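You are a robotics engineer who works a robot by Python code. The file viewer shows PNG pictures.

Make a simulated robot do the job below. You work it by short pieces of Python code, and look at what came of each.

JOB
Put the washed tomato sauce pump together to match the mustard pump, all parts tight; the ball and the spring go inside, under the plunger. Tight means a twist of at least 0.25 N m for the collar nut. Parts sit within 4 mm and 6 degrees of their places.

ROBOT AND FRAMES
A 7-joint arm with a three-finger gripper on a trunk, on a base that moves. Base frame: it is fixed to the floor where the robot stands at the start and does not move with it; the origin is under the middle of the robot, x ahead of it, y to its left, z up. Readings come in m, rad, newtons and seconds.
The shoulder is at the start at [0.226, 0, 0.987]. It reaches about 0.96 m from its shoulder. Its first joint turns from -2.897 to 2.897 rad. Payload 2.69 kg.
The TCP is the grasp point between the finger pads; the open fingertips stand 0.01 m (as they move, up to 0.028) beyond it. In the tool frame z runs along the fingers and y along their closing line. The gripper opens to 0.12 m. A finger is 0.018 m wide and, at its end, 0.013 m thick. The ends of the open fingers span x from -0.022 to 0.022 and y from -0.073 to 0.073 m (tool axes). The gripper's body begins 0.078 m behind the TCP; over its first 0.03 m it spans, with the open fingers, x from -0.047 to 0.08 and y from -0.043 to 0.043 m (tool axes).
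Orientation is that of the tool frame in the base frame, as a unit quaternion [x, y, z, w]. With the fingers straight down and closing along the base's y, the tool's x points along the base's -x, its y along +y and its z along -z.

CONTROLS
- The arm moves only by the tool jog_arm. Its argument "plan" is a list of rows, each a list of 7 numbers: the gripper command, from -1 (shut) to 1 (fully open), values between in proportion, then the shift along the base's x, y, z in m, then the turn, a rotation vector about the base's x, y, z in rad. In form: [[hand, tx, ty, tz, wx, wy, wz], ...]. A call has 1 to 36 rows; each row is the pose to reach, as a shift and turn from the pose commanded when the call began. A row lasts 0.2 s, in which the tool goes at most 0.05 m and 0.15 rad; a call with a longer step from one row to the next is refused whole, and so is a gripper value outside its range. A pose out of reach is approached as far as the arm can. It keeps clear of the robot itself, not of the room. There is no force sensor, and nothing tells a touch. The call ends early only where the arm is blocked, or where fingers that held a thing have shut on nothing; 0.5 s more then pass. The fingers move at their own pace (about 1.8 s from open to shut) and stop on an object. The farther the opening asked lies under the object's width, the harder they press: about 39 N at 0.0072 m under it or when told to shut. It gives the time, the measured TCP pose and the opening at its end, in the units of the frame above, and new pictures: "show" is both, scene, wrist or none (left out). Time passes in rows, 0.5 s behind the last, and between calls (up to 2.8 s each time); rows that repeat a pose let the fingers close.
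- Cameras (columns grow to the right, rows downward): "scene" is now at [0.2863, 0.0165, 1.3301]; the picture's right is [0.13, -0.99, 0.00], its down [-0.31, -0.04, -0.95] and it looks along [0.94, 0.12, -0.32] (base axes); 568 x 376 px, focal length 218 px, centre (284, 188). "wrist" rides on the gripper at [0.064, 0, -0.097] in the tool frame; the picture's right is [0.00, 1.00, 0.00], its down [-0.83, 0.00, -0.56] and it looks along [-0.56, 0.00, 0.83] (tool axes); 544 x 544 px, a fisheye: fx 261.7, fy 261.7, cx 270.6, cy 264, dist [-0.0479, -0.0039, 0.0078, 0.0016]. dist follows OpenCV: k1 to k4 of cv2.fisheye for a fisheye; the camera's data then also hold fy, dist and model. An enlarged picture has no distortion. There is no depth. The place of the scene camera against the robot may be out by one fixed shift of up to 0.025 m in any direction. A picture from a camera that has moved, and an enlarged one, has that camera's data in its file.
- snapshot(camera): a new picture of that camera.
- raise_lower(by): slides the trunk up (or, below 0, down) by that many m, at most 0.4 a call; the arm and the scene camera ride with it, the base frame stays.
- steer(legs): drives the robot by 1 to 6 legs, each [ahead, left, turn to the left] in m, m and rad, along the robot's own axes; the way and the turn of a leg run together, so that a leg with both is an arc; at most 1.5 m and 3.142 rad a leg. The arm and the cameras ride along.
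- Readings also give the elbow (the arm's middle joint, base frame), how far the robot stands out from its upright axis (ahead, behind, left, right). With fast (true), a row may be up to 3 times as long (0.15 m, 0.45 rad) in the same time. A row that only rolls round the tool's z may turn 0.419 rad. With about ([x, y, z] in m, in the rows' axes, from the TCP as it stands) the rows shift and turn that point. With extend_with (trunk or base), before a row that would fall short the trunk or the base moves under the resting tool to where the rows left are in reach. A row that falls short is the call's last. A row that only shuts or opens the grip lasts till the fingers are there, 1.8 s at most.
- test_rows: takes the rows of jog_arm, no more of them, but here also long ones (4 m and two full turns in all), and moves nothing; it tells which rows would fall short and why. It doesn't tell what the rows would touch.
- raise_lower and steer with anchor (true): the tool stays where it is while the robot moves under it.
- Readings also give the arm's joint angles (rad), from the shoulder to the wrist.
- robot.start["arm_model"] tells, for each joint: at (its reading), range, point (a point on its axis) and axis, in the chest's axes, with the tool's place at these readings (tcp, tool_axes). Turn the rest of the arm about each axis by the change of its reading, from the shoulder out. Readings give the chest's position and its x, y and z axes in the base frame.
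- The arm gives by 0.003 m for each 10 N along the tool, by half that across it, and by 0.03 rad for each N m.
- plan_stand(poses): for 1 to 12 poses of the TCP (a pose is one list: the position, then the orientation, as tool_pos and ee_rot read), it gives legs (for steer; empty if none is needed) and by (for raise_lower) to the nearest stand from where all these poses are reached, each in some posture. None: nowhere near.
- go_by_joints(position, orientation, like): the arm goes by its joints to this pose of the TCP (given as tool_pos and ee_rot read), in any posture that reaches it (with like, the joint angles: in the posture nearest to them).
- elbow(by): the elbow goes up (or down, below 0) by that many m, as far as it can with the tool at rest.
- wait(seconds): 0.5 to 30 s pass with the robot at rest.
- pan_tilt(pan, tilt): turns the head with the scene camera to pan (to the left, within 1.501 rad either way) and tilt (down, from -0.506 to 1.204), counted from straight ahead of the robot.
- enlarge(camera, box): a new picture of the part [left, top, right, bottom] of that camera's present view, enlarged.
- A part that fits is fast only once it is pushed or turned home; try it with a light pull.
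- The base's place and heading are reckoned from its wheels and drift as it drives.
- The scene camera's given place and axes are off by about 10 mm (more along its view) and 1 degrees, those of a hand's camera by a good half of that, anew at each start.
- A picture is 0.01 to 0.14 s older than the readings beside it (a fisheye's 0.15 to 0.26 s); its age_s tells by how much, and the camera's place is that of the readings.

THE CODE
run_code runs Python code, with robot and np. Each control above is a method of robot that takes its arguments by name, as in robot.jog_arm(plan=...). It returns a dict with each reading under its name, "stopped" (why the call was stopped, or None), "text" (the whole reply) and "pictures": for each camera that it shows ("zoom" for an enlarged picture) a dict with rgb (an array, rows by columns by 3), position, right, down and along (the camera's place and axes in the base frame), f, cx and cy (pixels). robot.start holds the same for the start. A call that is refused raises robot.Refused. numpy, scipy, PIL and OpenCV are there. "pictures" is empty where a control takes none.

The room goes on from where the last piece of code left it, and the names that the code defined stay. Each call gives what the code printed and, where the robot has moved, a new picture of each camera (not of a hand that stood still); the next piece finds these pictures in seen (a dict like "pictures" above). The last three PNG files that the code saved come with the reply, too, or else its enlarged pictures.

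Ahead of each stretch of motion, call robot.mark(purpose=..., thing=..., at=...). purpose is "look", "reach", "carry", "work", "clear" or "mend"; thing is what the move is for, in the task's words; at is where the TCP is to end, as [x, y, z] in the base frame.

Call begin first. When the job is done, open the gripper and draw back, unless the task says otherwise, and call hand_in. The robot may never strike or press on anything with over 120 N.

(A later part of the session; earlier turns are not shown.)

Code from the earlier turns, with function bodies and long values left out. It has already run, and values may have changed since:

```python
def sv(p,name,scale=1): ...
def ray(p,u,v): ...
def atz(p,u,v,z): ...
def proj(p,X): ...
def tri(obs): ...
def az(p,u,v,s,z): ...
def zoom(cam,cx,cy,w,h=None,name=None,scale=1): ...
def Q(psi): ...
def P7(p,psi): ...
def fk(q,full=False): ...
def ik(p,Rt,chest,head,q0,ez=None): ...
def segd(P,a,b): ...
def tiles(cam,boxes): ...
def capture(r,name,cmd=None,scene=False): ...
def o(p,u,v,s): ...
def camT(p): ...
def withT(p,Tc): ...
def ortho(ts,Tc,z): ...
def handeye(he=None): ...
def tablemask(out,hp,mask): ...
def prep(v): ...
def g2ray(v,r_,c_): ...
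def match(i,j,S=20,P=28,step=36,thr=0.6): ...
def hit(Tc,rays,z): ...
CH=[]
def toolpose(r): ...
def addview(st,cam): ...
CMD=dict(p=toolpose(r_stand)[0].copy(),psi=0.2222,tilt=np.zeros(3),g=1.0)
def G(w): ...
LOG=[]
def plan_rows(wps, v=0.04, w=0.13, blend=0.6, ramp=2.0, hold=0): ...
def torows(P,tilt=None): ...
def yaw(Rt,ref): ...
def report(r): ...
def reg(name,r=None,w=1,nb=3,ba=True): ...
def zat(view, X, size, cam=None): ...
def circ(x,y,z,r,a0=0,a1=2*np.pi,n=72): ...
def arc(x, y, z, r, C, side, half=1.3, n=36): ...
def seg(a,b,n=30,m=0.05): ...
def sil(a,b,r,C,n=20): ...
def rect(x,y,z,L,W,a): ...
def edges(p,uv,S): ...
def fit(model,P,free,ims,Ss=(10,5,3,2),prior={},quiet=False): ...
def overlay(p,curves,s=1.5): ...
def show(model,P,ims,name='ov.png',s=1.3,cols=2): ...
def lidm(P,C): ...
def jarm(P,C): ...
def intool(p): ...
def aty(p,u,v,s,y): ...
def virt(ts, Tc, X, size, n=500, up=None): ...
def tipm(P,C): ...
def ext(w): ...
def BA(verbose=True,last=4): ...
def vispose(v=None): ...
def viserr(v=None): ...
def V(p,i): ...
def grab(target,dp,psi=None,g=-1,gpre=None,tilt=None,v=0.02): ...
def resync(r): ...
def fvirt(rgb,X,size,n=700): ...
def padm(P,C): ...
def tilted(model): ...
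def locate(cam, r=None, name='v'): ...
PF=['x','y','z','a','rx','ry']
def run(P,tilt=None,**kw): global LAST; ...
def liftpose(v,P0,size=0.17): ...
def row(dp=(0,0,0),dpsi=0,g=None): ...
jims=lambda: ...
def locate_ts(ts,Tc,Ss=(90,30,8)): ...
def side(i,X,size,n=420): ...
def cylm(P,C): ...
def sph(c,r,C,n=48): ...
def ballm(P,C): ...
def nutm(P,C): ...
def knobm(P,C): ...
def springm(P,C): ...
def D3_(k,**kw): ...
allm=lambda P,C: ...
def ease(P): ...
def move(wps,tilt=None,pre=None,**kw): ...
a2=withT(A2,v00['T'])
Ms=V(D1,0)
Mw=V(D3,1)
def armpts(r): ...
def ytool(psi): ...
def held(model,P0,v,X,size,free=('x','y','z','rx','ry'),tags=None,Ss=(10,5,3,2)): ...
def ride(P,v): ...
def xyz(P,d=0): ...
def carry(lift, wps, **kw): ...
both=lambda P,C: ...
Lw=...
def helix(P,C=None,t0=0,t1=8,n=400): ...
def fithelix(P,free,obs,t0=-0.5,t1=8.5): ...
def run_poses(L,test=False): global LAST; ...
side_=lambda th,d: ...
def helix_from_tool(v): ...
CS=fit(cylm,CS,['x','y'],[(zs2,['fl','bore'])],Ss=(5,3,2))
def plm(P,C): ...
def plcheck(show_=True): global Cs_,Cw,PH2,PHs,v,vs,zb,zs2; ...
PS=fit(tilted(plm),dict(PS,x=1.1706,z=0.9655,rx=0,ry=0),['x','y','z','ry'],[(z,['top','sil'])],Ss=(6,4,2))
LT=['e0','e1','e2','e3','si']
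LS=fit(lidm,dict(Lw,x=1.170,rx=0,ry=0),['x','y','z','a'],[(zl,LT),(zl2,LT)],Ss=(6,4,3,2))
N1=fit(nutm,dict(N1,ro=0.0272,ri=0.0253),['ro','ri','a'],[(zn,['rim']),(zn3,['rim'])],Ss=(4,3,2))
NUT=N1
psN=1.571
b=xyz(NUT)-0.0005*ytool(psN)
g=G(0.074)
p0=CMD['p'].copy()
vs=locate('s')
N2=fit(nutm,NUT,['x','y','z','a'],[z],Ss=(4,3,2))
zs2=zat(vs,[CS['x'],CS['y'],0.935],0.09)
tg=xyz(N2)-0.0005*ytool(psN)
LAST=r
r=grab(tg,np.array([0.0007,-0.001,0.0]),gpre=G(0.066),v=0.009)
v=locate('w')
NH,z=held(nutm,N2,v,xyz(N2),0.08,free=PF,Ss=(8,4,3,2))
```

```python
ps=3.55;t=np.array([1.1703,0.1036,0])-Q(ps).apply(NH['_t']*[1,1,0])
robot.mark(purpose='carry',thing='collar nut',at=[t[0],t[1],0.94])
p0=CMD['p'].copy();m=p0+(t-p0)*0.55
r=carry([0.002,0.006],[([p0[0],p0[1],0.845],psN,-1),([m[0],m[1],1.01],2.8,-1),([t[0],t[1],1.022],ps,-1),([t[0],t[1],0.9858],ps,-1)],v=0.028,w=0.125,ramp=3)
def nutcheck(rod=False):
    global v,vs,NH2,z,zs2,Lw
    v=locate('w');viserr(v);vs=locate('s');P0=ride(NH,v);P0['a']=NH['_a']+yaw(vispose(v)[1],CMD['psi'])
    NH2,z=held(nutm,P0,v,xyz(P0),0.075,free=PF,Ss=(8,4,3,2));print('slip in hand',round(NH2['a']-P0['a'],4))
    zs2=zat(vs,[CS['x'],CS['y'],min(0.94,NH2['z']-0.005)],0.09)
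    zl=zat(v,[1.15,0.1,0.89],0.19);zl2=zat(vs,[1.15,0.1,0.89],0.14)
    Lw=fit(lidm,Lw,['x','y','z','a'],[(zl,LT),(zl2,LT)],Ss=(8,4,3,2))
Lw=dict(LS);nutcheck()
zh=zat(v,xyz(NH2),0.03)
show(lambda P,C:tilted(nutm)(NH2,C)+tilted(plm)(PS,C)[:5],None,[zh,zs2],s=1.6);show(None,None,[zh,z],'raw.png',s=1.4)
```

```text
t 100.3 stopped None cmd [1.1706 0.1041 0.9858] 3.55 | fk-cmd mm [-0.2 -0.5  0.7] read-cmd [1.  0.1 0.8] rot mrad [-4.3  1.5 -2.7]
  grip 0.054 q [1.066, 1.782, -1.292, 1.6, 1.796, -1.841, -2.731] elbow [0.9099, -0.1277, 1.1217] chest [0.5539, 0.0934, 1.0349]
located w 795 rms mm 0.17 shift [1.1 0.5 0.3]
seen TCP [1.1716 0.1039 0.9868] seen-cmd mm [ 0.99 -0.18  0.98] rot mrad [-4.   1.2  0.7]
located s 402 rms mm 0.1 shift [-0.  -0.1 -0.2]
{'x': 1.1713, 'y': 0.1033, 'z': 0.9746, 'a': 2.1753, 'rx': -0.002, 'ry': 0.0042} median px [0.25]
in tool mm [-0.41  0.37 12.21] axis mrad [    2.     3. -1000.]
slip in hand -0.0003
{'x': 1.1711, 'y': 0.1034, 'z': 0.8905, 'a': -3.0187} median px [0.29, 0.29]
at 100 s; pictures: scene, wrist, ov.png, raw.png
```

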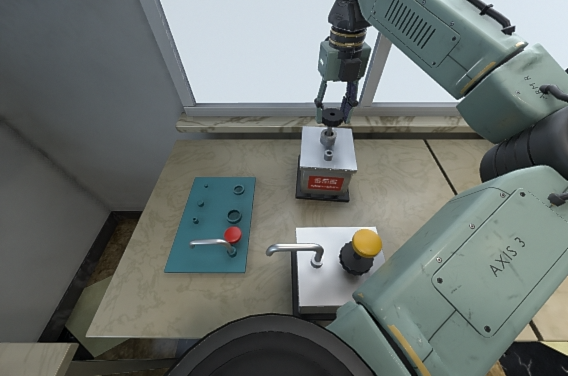

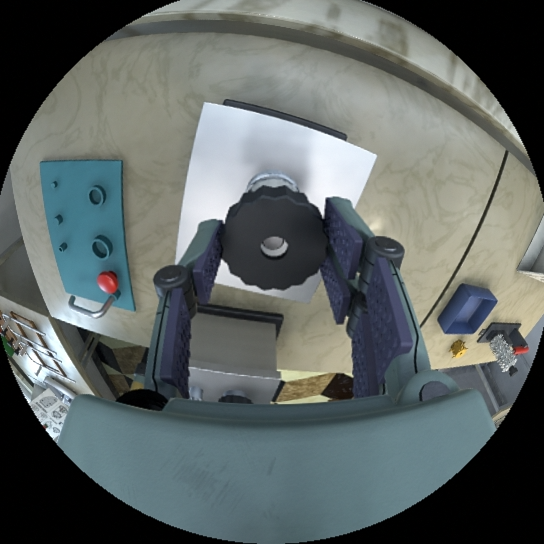

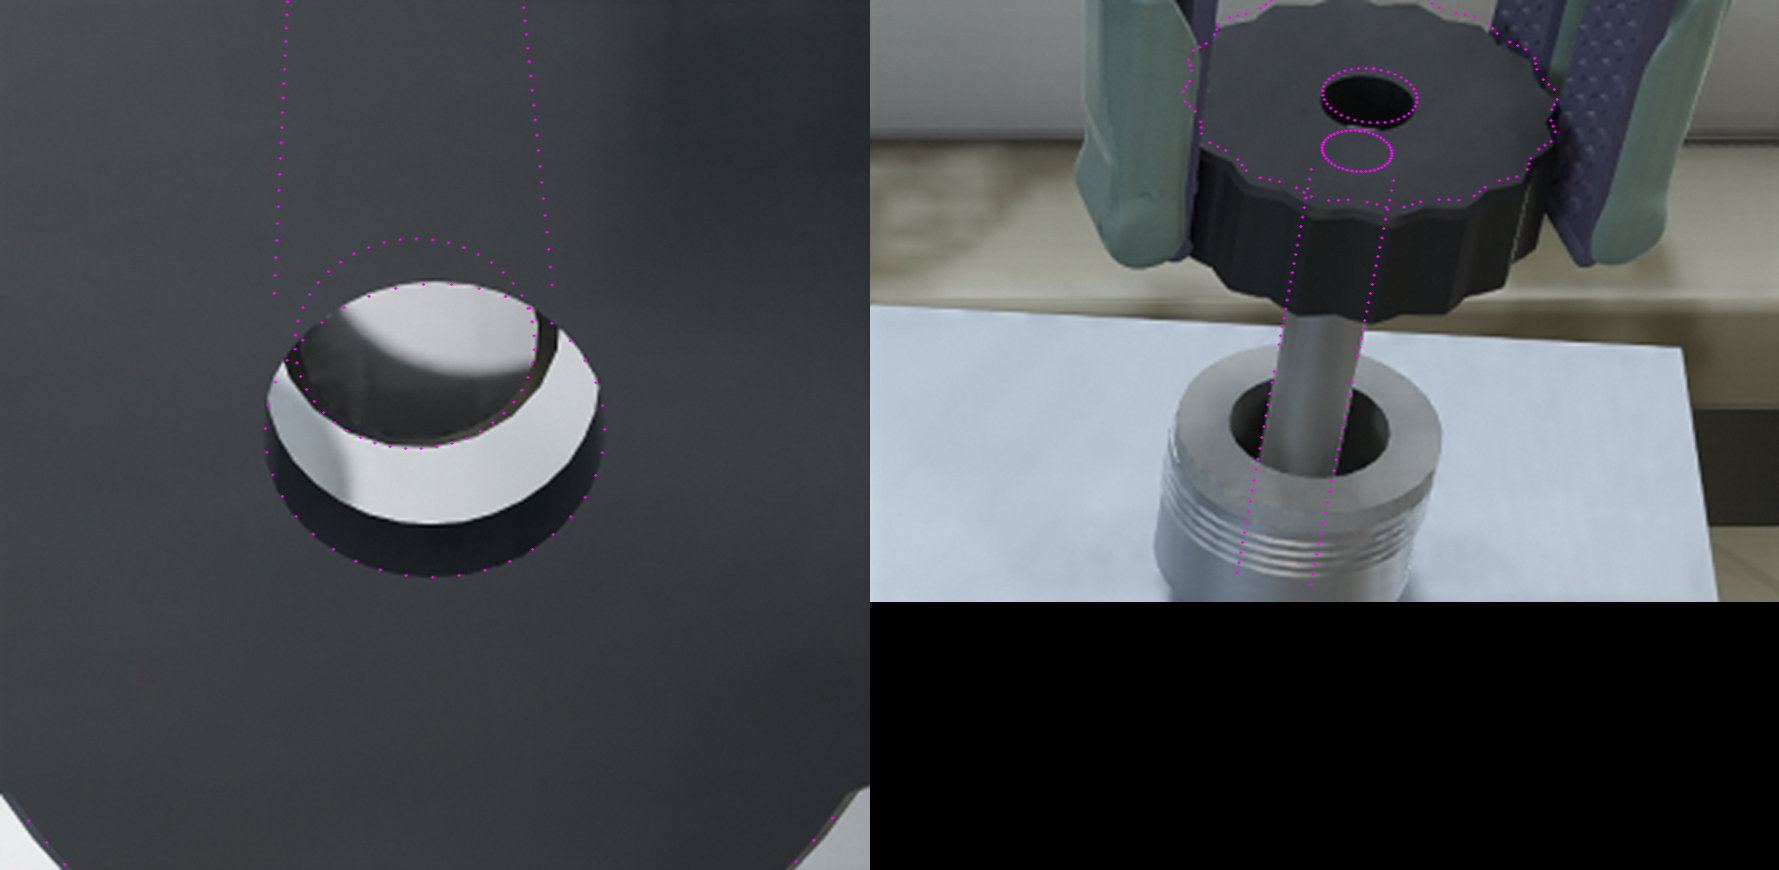

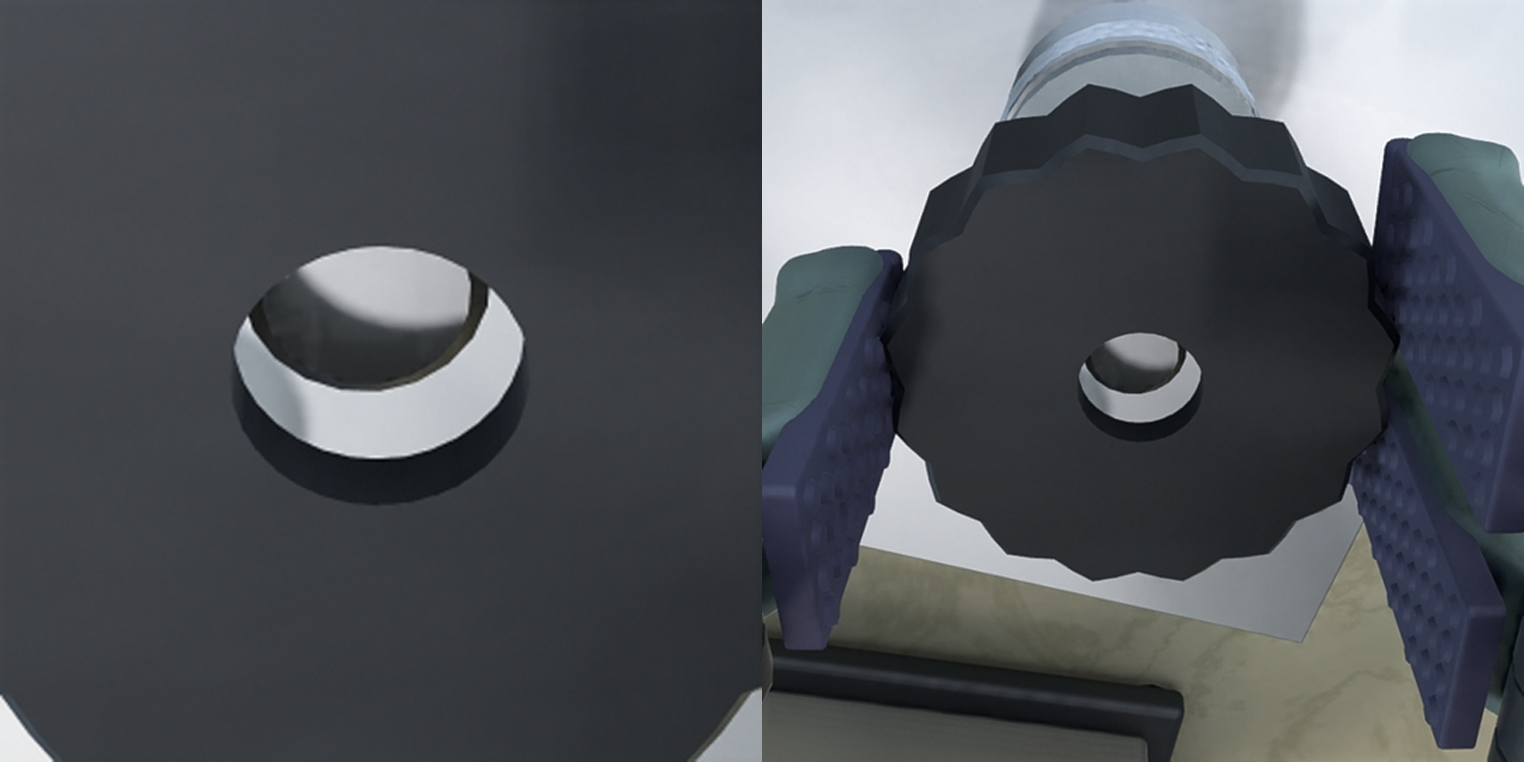

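```python
r=run([row((-0.0006,0.0001,-0.001)),row((-0.0007,0.0002,-0.0035)),row((-0.0007,0.0002,-0.007)),row((-0.0007,0.0002,-0.0095)),row((-0.0007,0.0002,-0.010))])
nutcheck();show(None,None,[z,zs2],s=1.4)
# the mustard pump's nut for reference
MN=dict(NUT,x=0.855,y=0.0272,z=0.9205,a=0.3)
best=[fit(nutm,dict(MN,a=a_),['x','y','z','a'],[Ms,a2,Mw],Ss=(6,4,2)) for a_ in (0.0,0.13,0.26)]
```

```text
t 101.6 stopped None cmd [1.1699 0.1043 0.9758] 3.55 | fk-cmd mm [-0.7  0.3  0.5] read-cmd [-0.5 -0.2  1.2] rot mrad [-3.3  2.6 -2.5]
  grip 0.054 q [1.07, 1.765, -1.3, 1.618, 1.784, -1.831, -2.723] elbow [0.9107, -0.1257, 1.1128] chest [0.5539, 0.0934, 1.0349]
located w 782 rms mm 0.18 shift [ 0.9  0.7 -0. ]
seen TCP [1.1703 0.105  0.9762] seen-cmd mm [0.4  0.69 0.44] rot mrad [-4.3  1.7 -0.1]
located s 406 rms mm 0.09 shift [-0.  -0.  -0.2]
{'x': 1.17, 'y': 0.1044, 'z': 0.964, 'a': 2.1748, 'rx': -0.0027, 'ry': 0.0048} median px [0.26]
in tool mm [-0.42  0.37 12.2 ] axis mrad [    2.2     2.7 -1000. ]
slip in hand -0.0
{'x': 1.1711, 'y': 0.1034, 'z': 0.8905, 'a': -3.0188} median px [0.32, 0.27]
{'x': 0.8544, 'y': 0.0277, 'z': 0.9211, 'a': 0.0286} median px [0.21, 0.17, 0.48]
{'x': 0.8545, 'y': 0.0277, 'z': 0.921, 'a': 0.03} median px [0.23, 0.19, 0.54]
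{'x': 0.8544, 'y': 0.0277, 'z': 0.921, 'a': 0.4004} median px [0.6, 0.29, 0.72]
at 102 s; pictures: scene, wrist, ov.png
```

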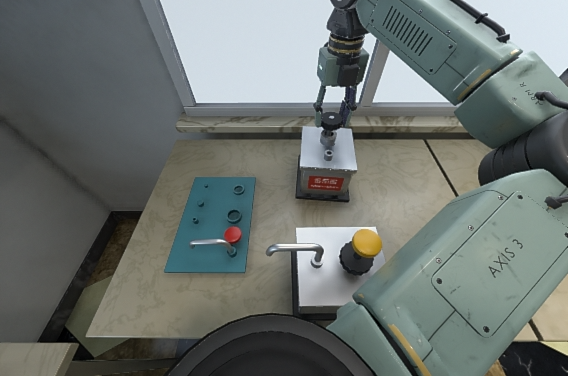

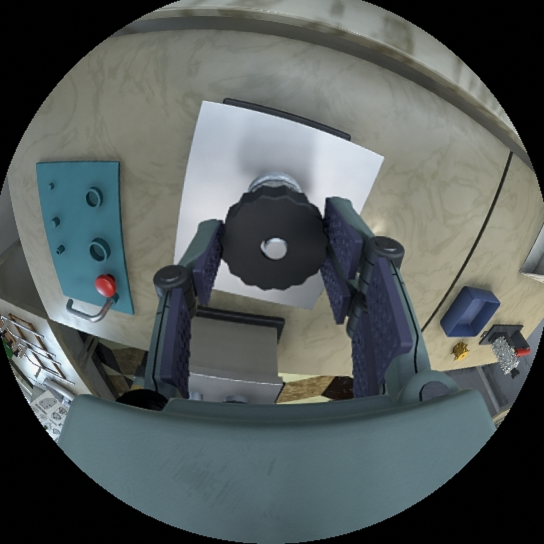

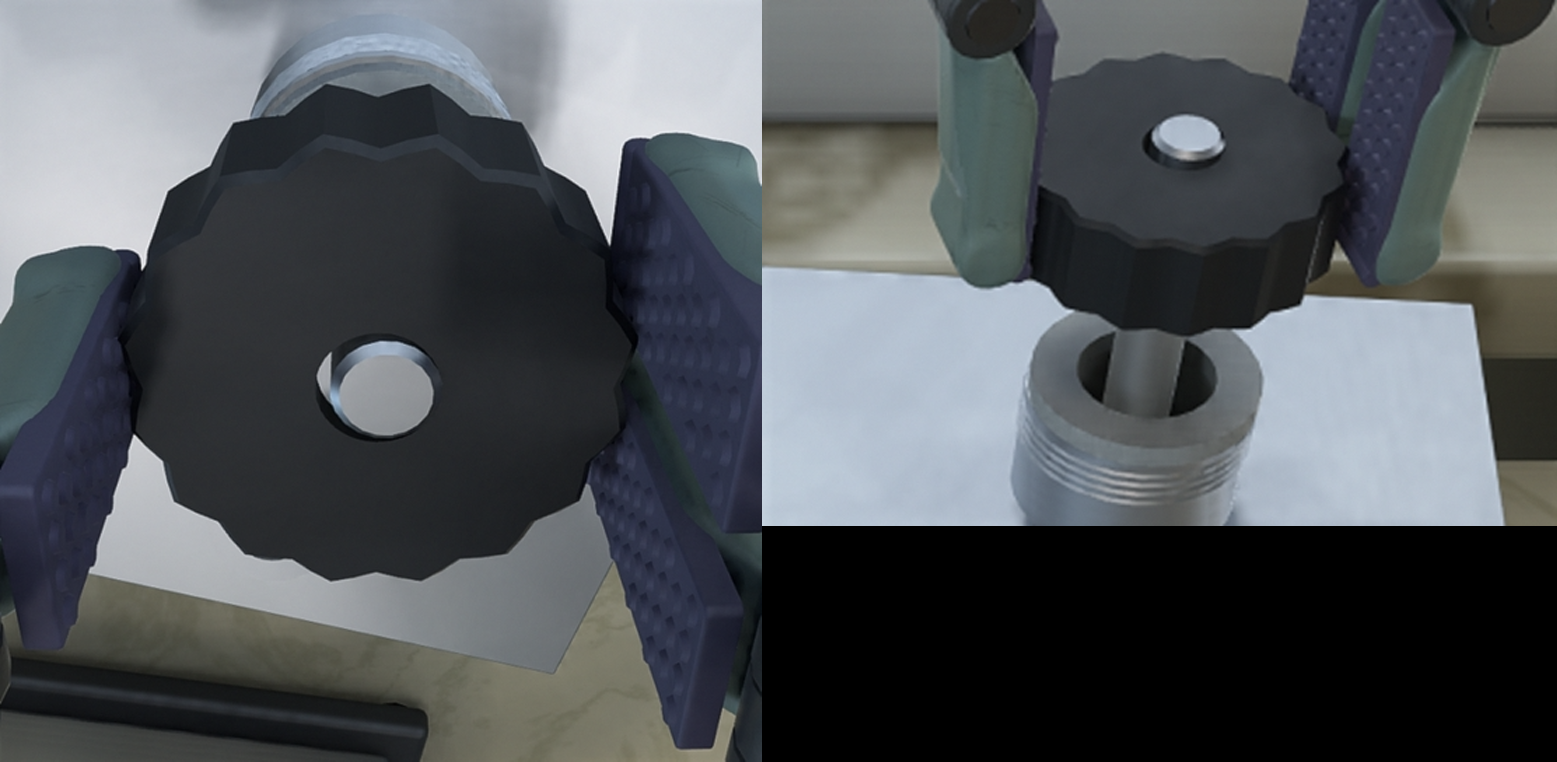

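```python
p0=CMD['p'].copy()
r=move([(p0+[0.0004,-0.0010,-0.012],ps,-1),([p0[0]+0.0004,p0[1]-0.0010,0.9435],ps,-1)],v=0.007,ramp=3)
nutcheck();show(None,None,[z,zs2],s=1.4)
```

```text
t 103.4 stopped None cmd [1.1703 0.1033 0.9435] 3.55 | fk-cmd mm [-0.6  0.3  0.3] read-cmd [-0.1  0.1  0.7] rot mrad [-2.8  3.1 -3. ]
  grip 0.054 q [1.084, 1.724, -1.342, 1.656, 1.747, -1.787, -2.716] elbow [0.9089, -0.1294, 1.0981] chest [0.5539, 0.0934, 1.035]
located w 698 rms mm 0.17 shift [0.9 0.6 1.1]
seen TCP [1.1707 0.1038 0.9449] seen-cmd mm [0.44 0.52 1.39] rot mrad [-4.2  2.   0.4]
located s 411 rms mm 0.11 shift [-0.  -0.  -0.2]
{'x': 1.1705, 'y': 0.1032, 'z': 0.9327, 'a': 2.1748, 'rx': -0.0021, 'ry': 0.0044} median px [0.27]
in tool mm [-0.41  0.37 12.17] axis mrad [    1.4     2.9 -1000. ]
slip in hand -0.0005
{'x': 1.171, 'y': 0.1034, 'z': 0.8906, 'a': -3.0187} median px [0.22, 0.25]
at 103 s; pictures: scene, wrist, ov.png
```

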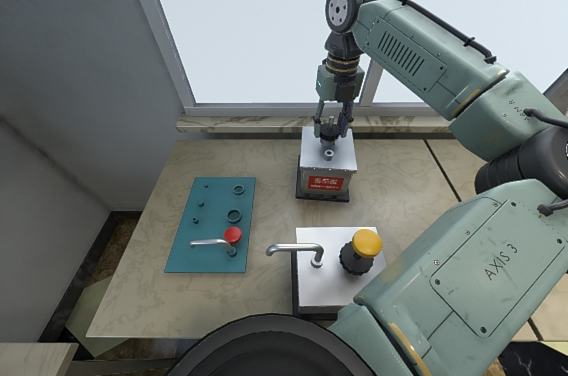

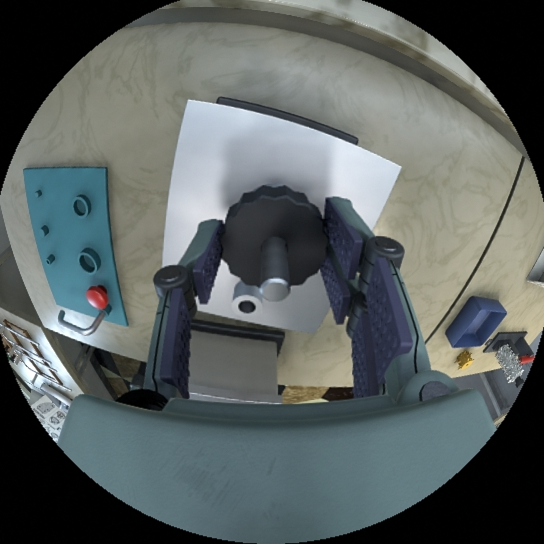

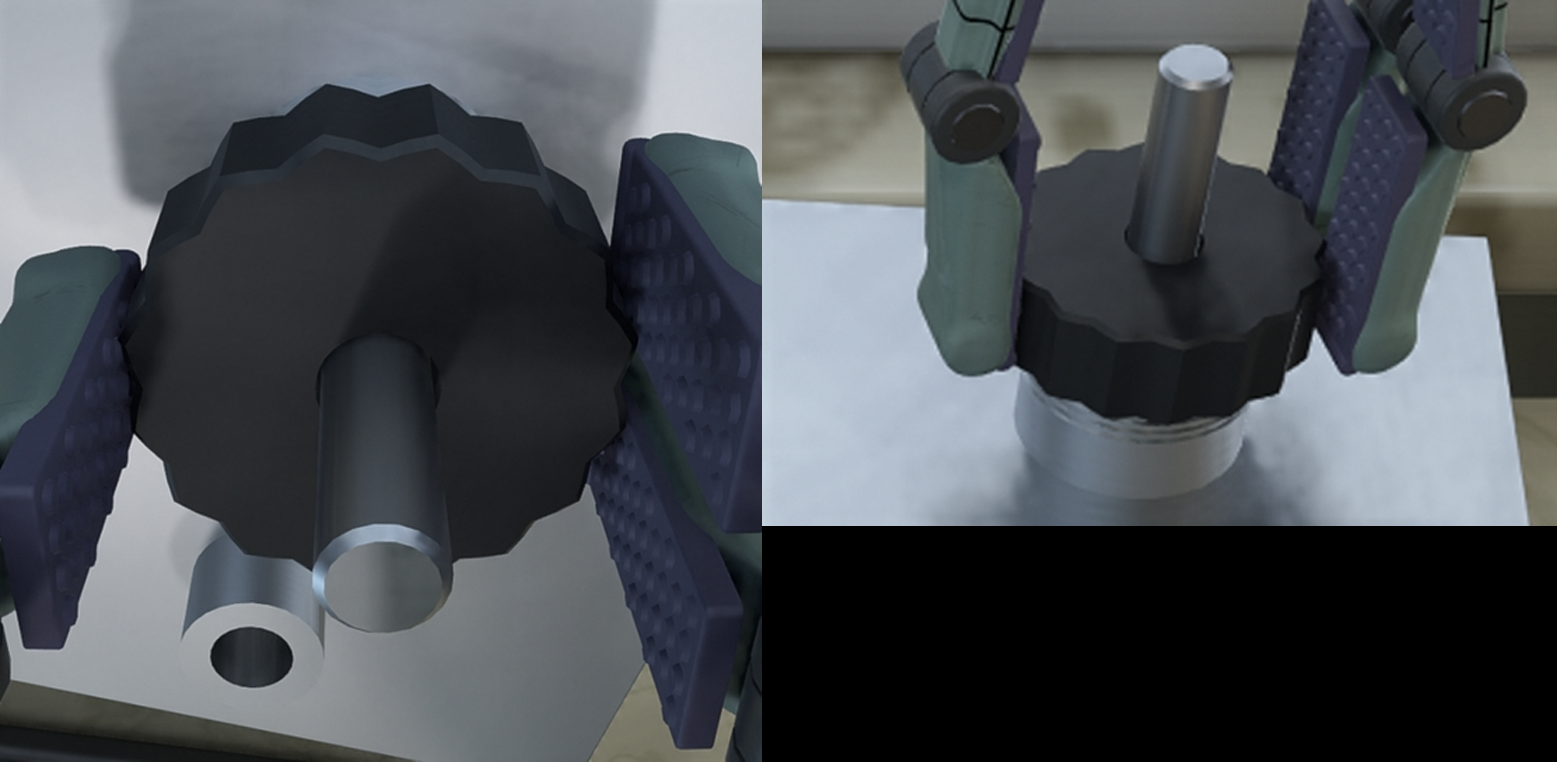

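```python
r=run([row((0.0002,0.0001,-0.002)),row((0.0003,0.0001,-0.005)),row((0.0003,0.0001,-0.0065)),row((0.0003,0.0001,-0.0067))])
nutcheck();show(None,None,[z,zs2],s=1.4)
```

```text
t 104.3 stopped None cmd [1.1706 0.1034 0.9368] 3.55 | fk-cmd mm [-0.2 -0.3  2.6] read-cmd [0.4 0.5 2.4] rot mrad [-3.6  2.7 -3.6]
  grip 0.054 q [1.084, 1.716, -1.346, 1.658, 1.738, -1.784, -2.716] elbow [0.9092, -0.1322, 1.0944] chest [0.5536, 0.0933, 1.0352]
located w 664 rms mm 0.17 shift [ 0.8  0.8 -0.6]
seen TCP [1.1714 0.1039 0.9388] seen-cmd mm [0.78 0.49 1.99] rot mrad [-2.3  2.1 -0.2]
located s 411 rms mm 0.11 shift [-0.4 -0.  -0.1]
{'x': 1.1711, 'y': 0.1033, 'z': 0.9266, 'a': 2.1747, 'rx': -0.0, 'ry': 0.0036} median px [0.25]
in tool mm [-0.43  0.37 12.2 ] axis mrad [    0.5     2.6 -1000. ]
slip in hand 0.0
{'x': 1.1712, 'y': 0.1034, 'z': 0.8906, 'a': -3.0184} median px [0.25, 0.23]
at 104 s; pictures: scene, wrist, ov.png
```

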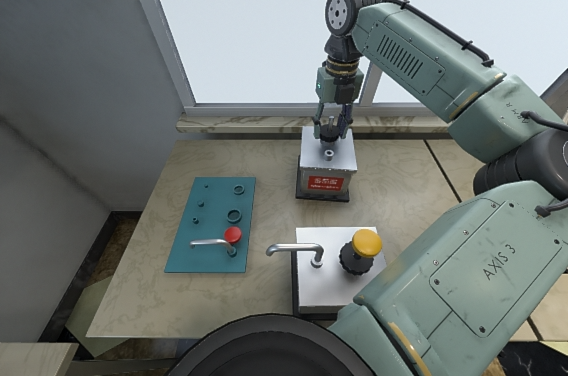

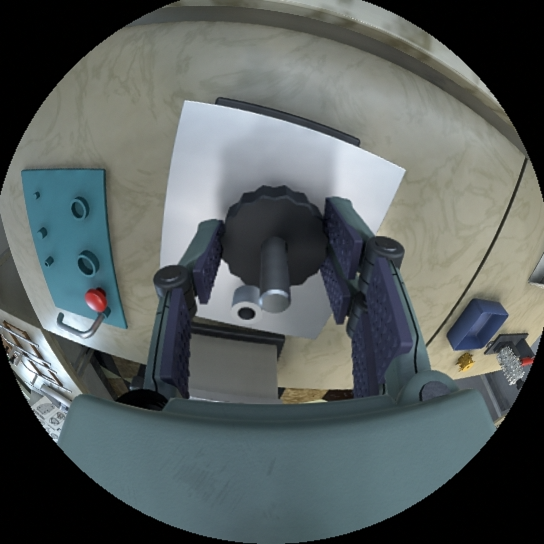

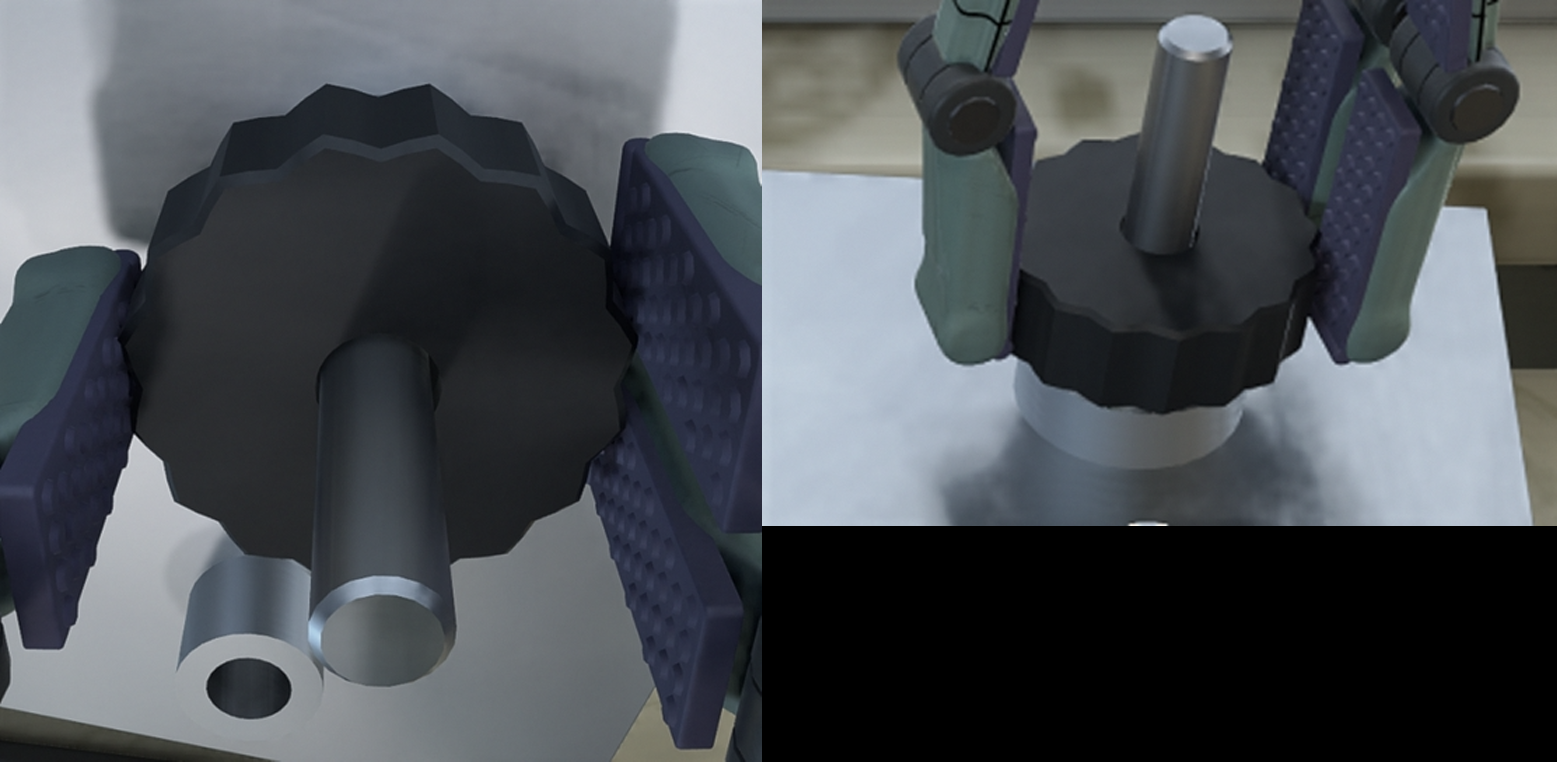

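```python
def roll(dpsi,dz=0,step=0.3,pre=(),post=(),g=None,dxy=(0,0),ramp=1.5):
    # turn about the upright; pre/post: rows (grip, dz) before and after the turn
    global LAST
    n=int(np.ceil(abs(dpsi)/step+ramp));tt=np.linspace(0,n,n*20+1);vel=np.minimum(1,np.minimum(tt,n-tt)/min(ramp,n/2));u=np.r_[0,np.cumsum((vel[1:]+vel[:-1])/2)];u=(u/u[-1])[20::20]
    gg=CMD['g'];z0=0;rows=[]
    for gg,z0 in pre: rows.append([round(gg,3),0,0,z0,0,0,0])
    for f_ in u: rows.append([round(gg,3),dxy[0]*f_,dxy[1]*f_,z0+dz*f_,0,0,dpsi*f_])
    for gg,z1 in post: rows.append([round(gg,3),dxy[0],dxy[1],z0+dz+z1,0,0,dpsi])
    rows=[[float(x) for x in r_] for r_ in rows]
    t=robot.test_rows(plan=rows)['text']
    if 'every row is in reach' not in t: raise RuntimeError(t)
    try: r=robot.jog_arm(plan=rows)
    except robot.Refused as e:
        print('refused:',e);r=robot.jog_arm(plan=rows,fast=True)
    CMD['p']=CMD['p']+rows[-1][1:4];CMD['psi']+=dpsi;CMD['g']=rows[-1][0]
    CH.append(r);LOG.append((dict(CMD),r));LAST=r;report(r)
    if r['stopped']: print(r['text']);CMD['psi']=0.83-r['joint angles'][6];resync(r)
    return r
robot.mark(purpose='work',thing='collar nut',at=[1.171,0.1034,0.9335])
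r=roll(-2.8,dz=-0.0012,step=0.28,dxy=(0.0002,0))
nutcheck();show(None,None,[z,zs2],s=1.4)
```

```text
t 107.1 stopped None cmd [1.1708 0.1034 0.9356] 0.75 | fk-cmd mm [0.  0.5 2.8] read-cmd [-0.4  0.1  2.8] rot mrad [ 3.1 -1.6  4.6]
  grip 0.054 q [1.115, 1.911, -1.522, 1.662, 1.915, -1.583, 0.026] elbow [0.889, -0.1301, 1.156] chest [0.5536, 0.0933, 1.0349]
located w 303 rms mm 0.18 shift [ 2.6 -2.9 -0.4]
seen TCP [1.1713 0.1028 0.9379] seen-cmd mm [ 0.46 -0.57  2.28] rot mrad [ 2.1 -0.4 48.4]
located s 424 rms mm 0.1 shift [-0.4 -0.1 -0.1]
{'x': 1.1713, 'y': 0.1034, 'z': 0.9257, 'a': -0.5778, 'rx': 0.0009, 'ry': -0.0041} median px [0.26]
in tool mm [-0.4   0.36 12.13] axis mrad [    1.8     3.5 -1000. ]
slip in hand -0.0011
{'x': 1.1712, 'y': 0.1035, 'z': 0.8906, 'a': -3.018} median px [0.26, 0.29]
at 107 s; pictures: scene, wrist, ov.png
```

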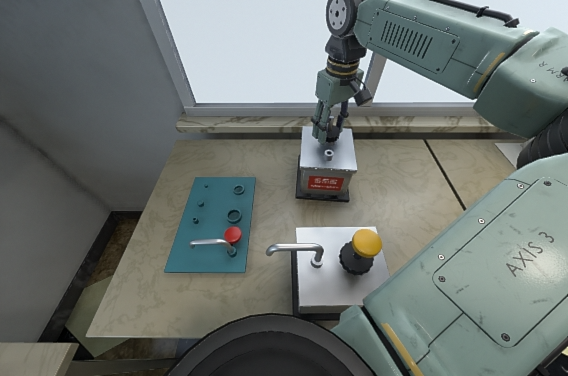

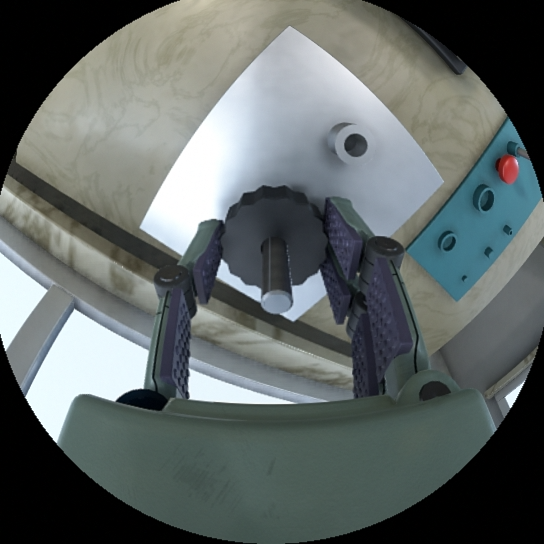

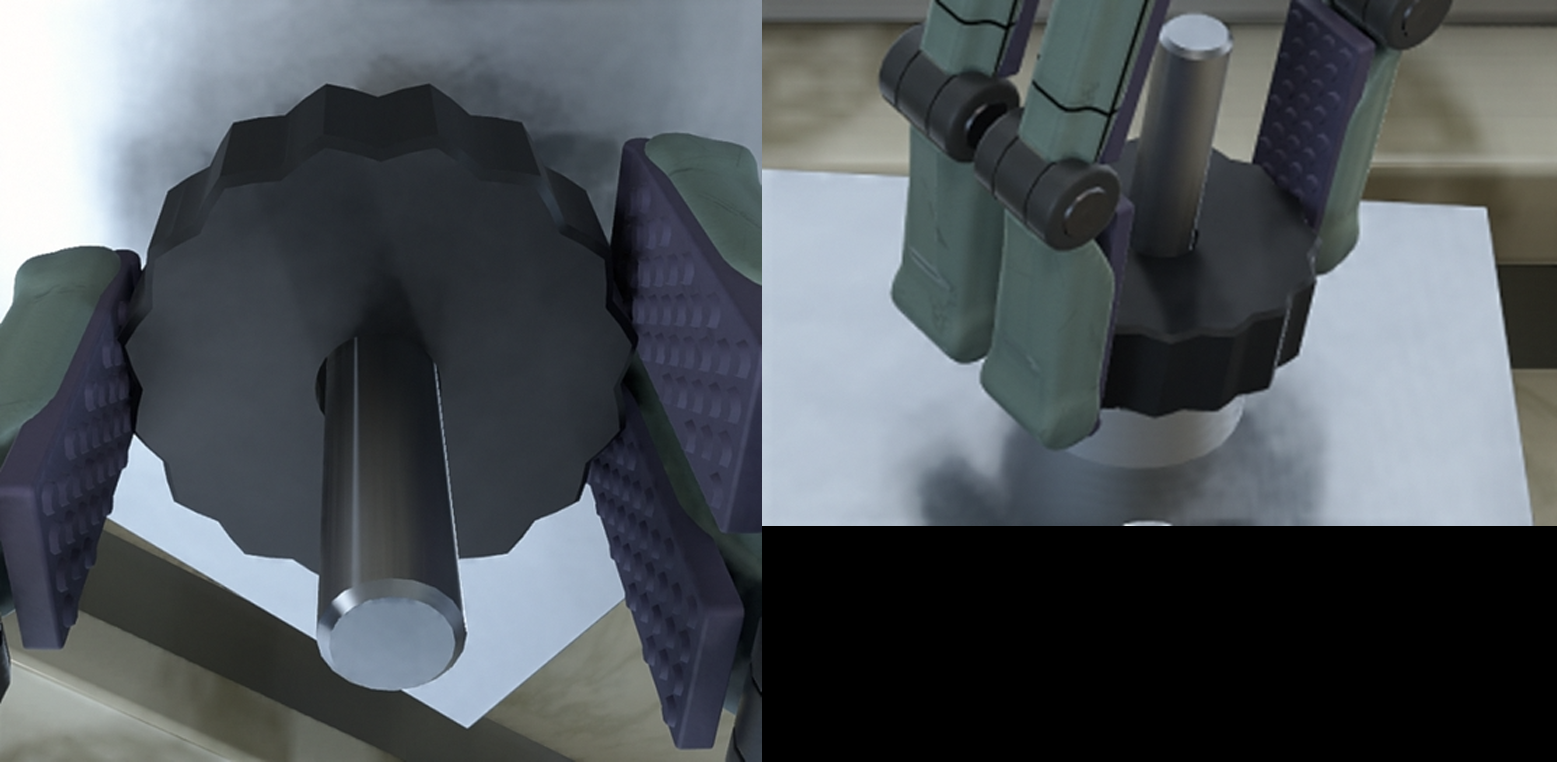

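```python
r=roll(-2.8,dz=-0.0008,step=0.32)
nutcheck();show(None,None,[z,zs2],s=1.4)
```

```text
t 109.6 stopped None cmd [1.1708 0.1034 0.9348] -2.05 | fk-cmd mm [-0.8  0.2  2.9] read-cmd [-1.2  1.4  2.5] rot mrad [-3.4  1.2  1.1]
  grip 0.054 q [1.114, 1.948, -1.557, 1.663, 1.946, -1.553, 2.819] elbow [0.889, -0.1258, 1.1677] chest [0.5536, 0.0934, 1.0348]
located w 654 rms mm 0.18 shift [-2.8  1.7 -0.6]
seen TCP [1.171  0.1038 0.937 ] seen-cmd mm [0.2  0.44 2.15] rot mrad [-2.8 -0.6 62.2]
located s 426 rms mm 0.1 shift [-0.3 -0.  -0.1]
{'x': 1.1712, 'y': 0.1033, 'z': 0.9248, 'a': -3.3639, 'rx': -0.0014, 'ry': 0.0024} median px [0.32]
in tool mm [-0.4   0.38 12.16] axis mrad [    0.      3.3 -1000. ]
slip in hand -0.001
{'x': 1.1712, 'y': 0.1033, 'z': 0.8906, 'a': -3.0196} median px [0.3, 0.3]
at 110 s; pictures: scene, wrist, ov.png
```

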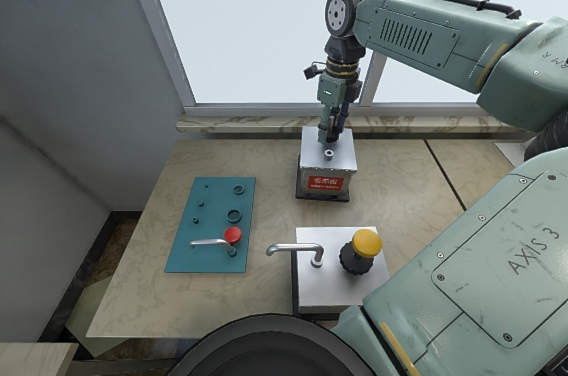

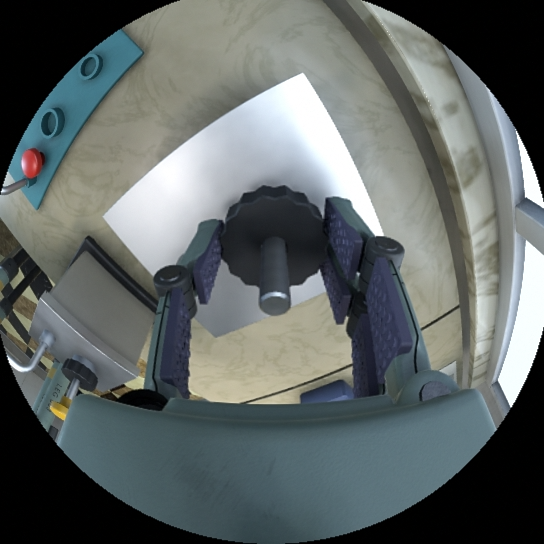

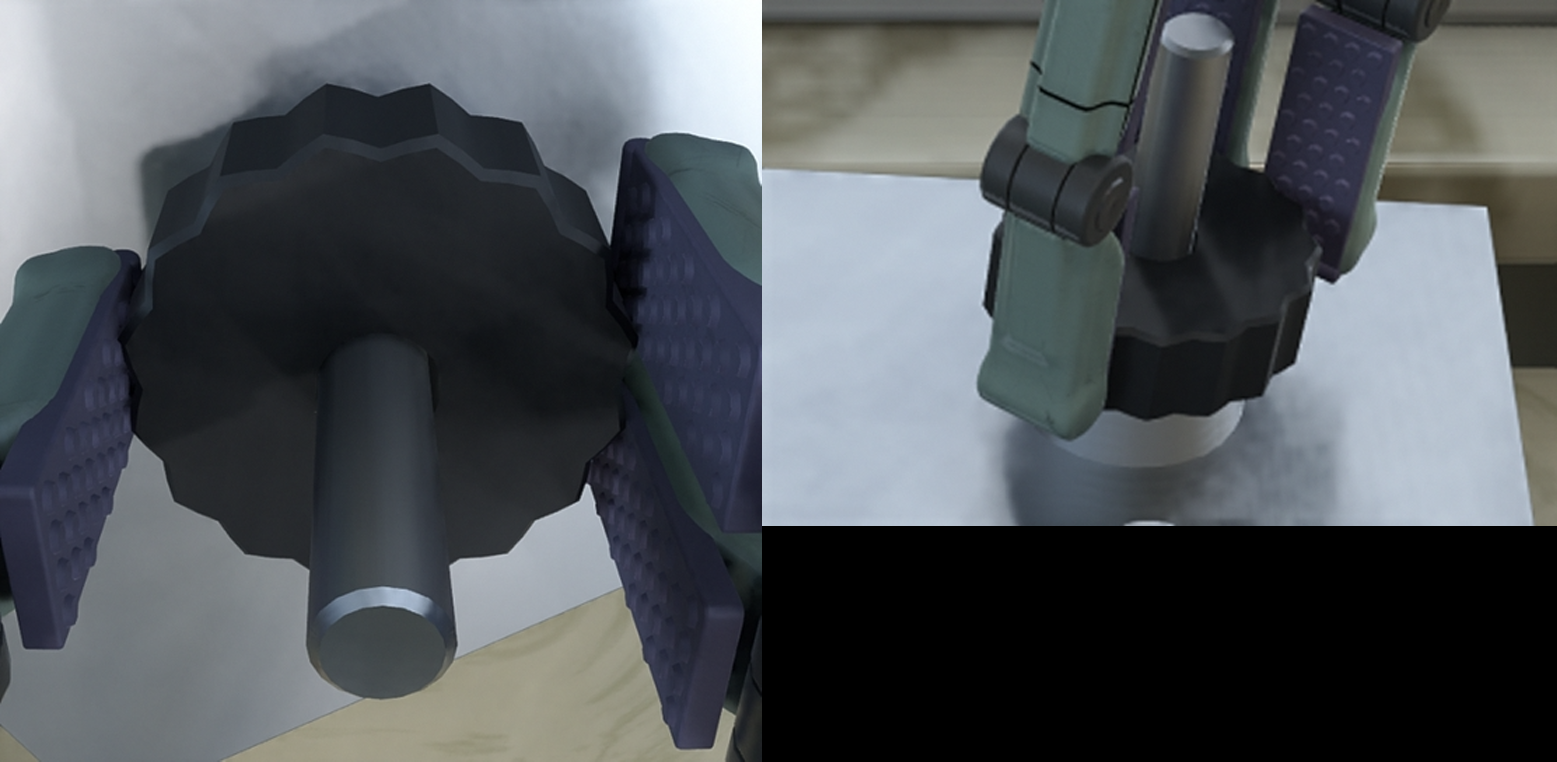

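```python
gO=G(0.066)
r=roll(14*np.pi/8,step=0.40,pre=[(-1,0.002),(gO,0.002)],post=[(gO,0),(-1,0)])
NH['_a']-=14*np.pi/8
nutcheck();show(tilted(nutm),NH2,[z,zs2],s=1.2)
```

```text
t 114.9 stopped None cmd [1.1708 0.1034 0.9368] 3.4478 | fk-cmd mm [-0.3  0.1  1.1] read-cmd [-1.2  1.3  0.5] rot mrad [ 1.4 -1.  -1. ]
  grip 0.0545 q [1.084, 1.698, -1.333, 1.663, 1.723, -1.792, -2.613] elbow [0.9063, -0.1296, 1.0894] chest [0.5539, 0.0934, 1.0348]
located w 625 rms mm 0.23 shift [ 0.7  0.5 -1. ]
seen TCP [1.1712 0.1036 0.937 ] seen-cmd mm [0.43 0.17 0.17] rot mrad [-1.4 -1.4  2.3]
located s 407 rms mm 0.09 shift [-0.   0.  -0.1]
{'x': 1.1711, 'y': 0.1032, 'z': 0.9249, 'a': -3.4208, 'rx': 0.0005, 'ry': 0.0028} median px [0.3]
in tool mm [-0.23  0.29 12.12] axis mrad [    3.5     3.  -1000. ]
slip in hand 0.002
{'x': 1.1712, 'y': 0.1033, 'z': 0.8906, 'a': -3.0186} median px [0.28, 0.29]
at 115 s; pictures: scene, wrist, ov.png
```

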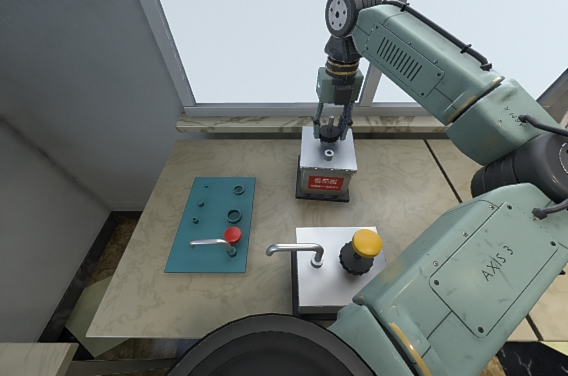

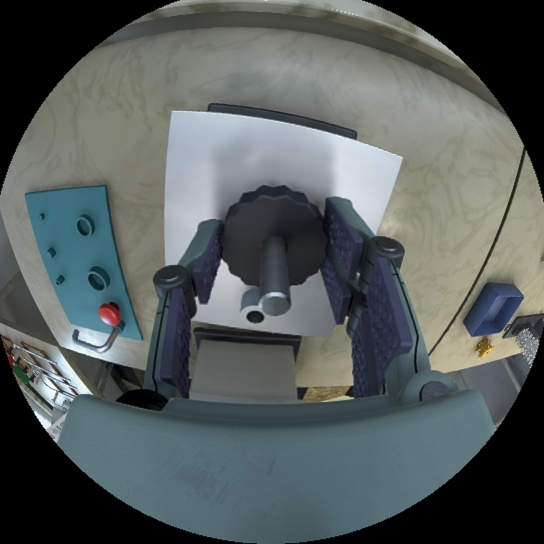

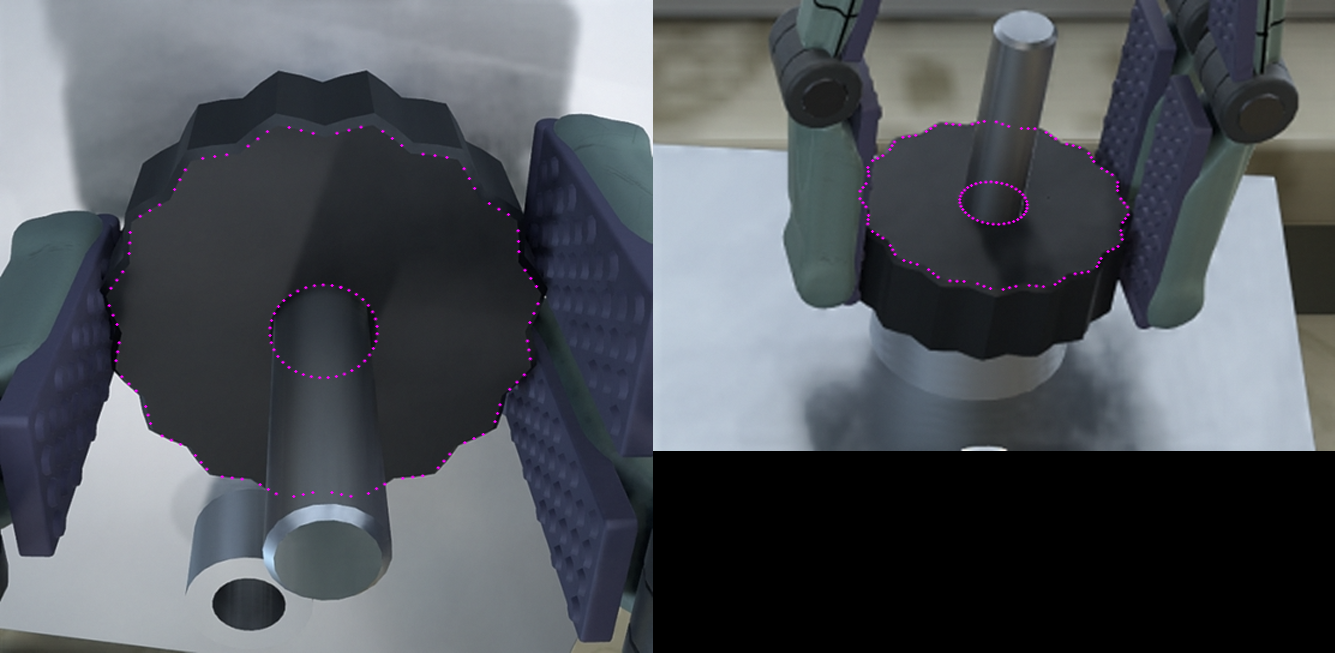

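```python
r=roll(-14*np.pi/8,dz=-0.002,step=0.34)
nutcheck();show(tilted(nutm),NH2,[z,zs2],s=1.2)
```

```text
t 118.9 stopped None cmd [1.1708 0.1034 0.9348] -2.05 | fk-cmd mm [-0.7  0.   1.4] read-cmd [-0.5  0.2  1.3] rot mrad [-0.8 -1.6 -5.3]
  grip 0.0545 q [1.117, 1.943, -1.555, 1.667, 1.941, -1.55, 2.827] elbow [0.8859, -0.1257, 1.1648] chest [0.5537, 0.0933, 1.0349]
located w 652 rms mm 0.17 shift [-3.2  1.9 -1.1]
seen TCP [1.1707 0.1035 0.9352] seen-cmd mm [-0.1   0.11  0.37] rot mrad [-1.7 -1.4 60.3]
located s 421 rms mm 0.1 shift [-0.2 -0.1 -0.1]
{'x': 1.1709, 'y': 0.1031, 'z': 0.923, 'a': -8.8614, 'rx': -0.0022, 'ry': 0.0035} median px [0.3]
in tool mm [-0.26  0.31 12.13] axis mrad [    2.5     4.4 -1000. ]
slip in hand 0.0012
{'x': 1.171, 'y': 0.1032, 'z': 0.8905, 'a': -3.0211} median px [0.34, 0.32]
at 119 s; pictures: scene, wrist, ov.png
```

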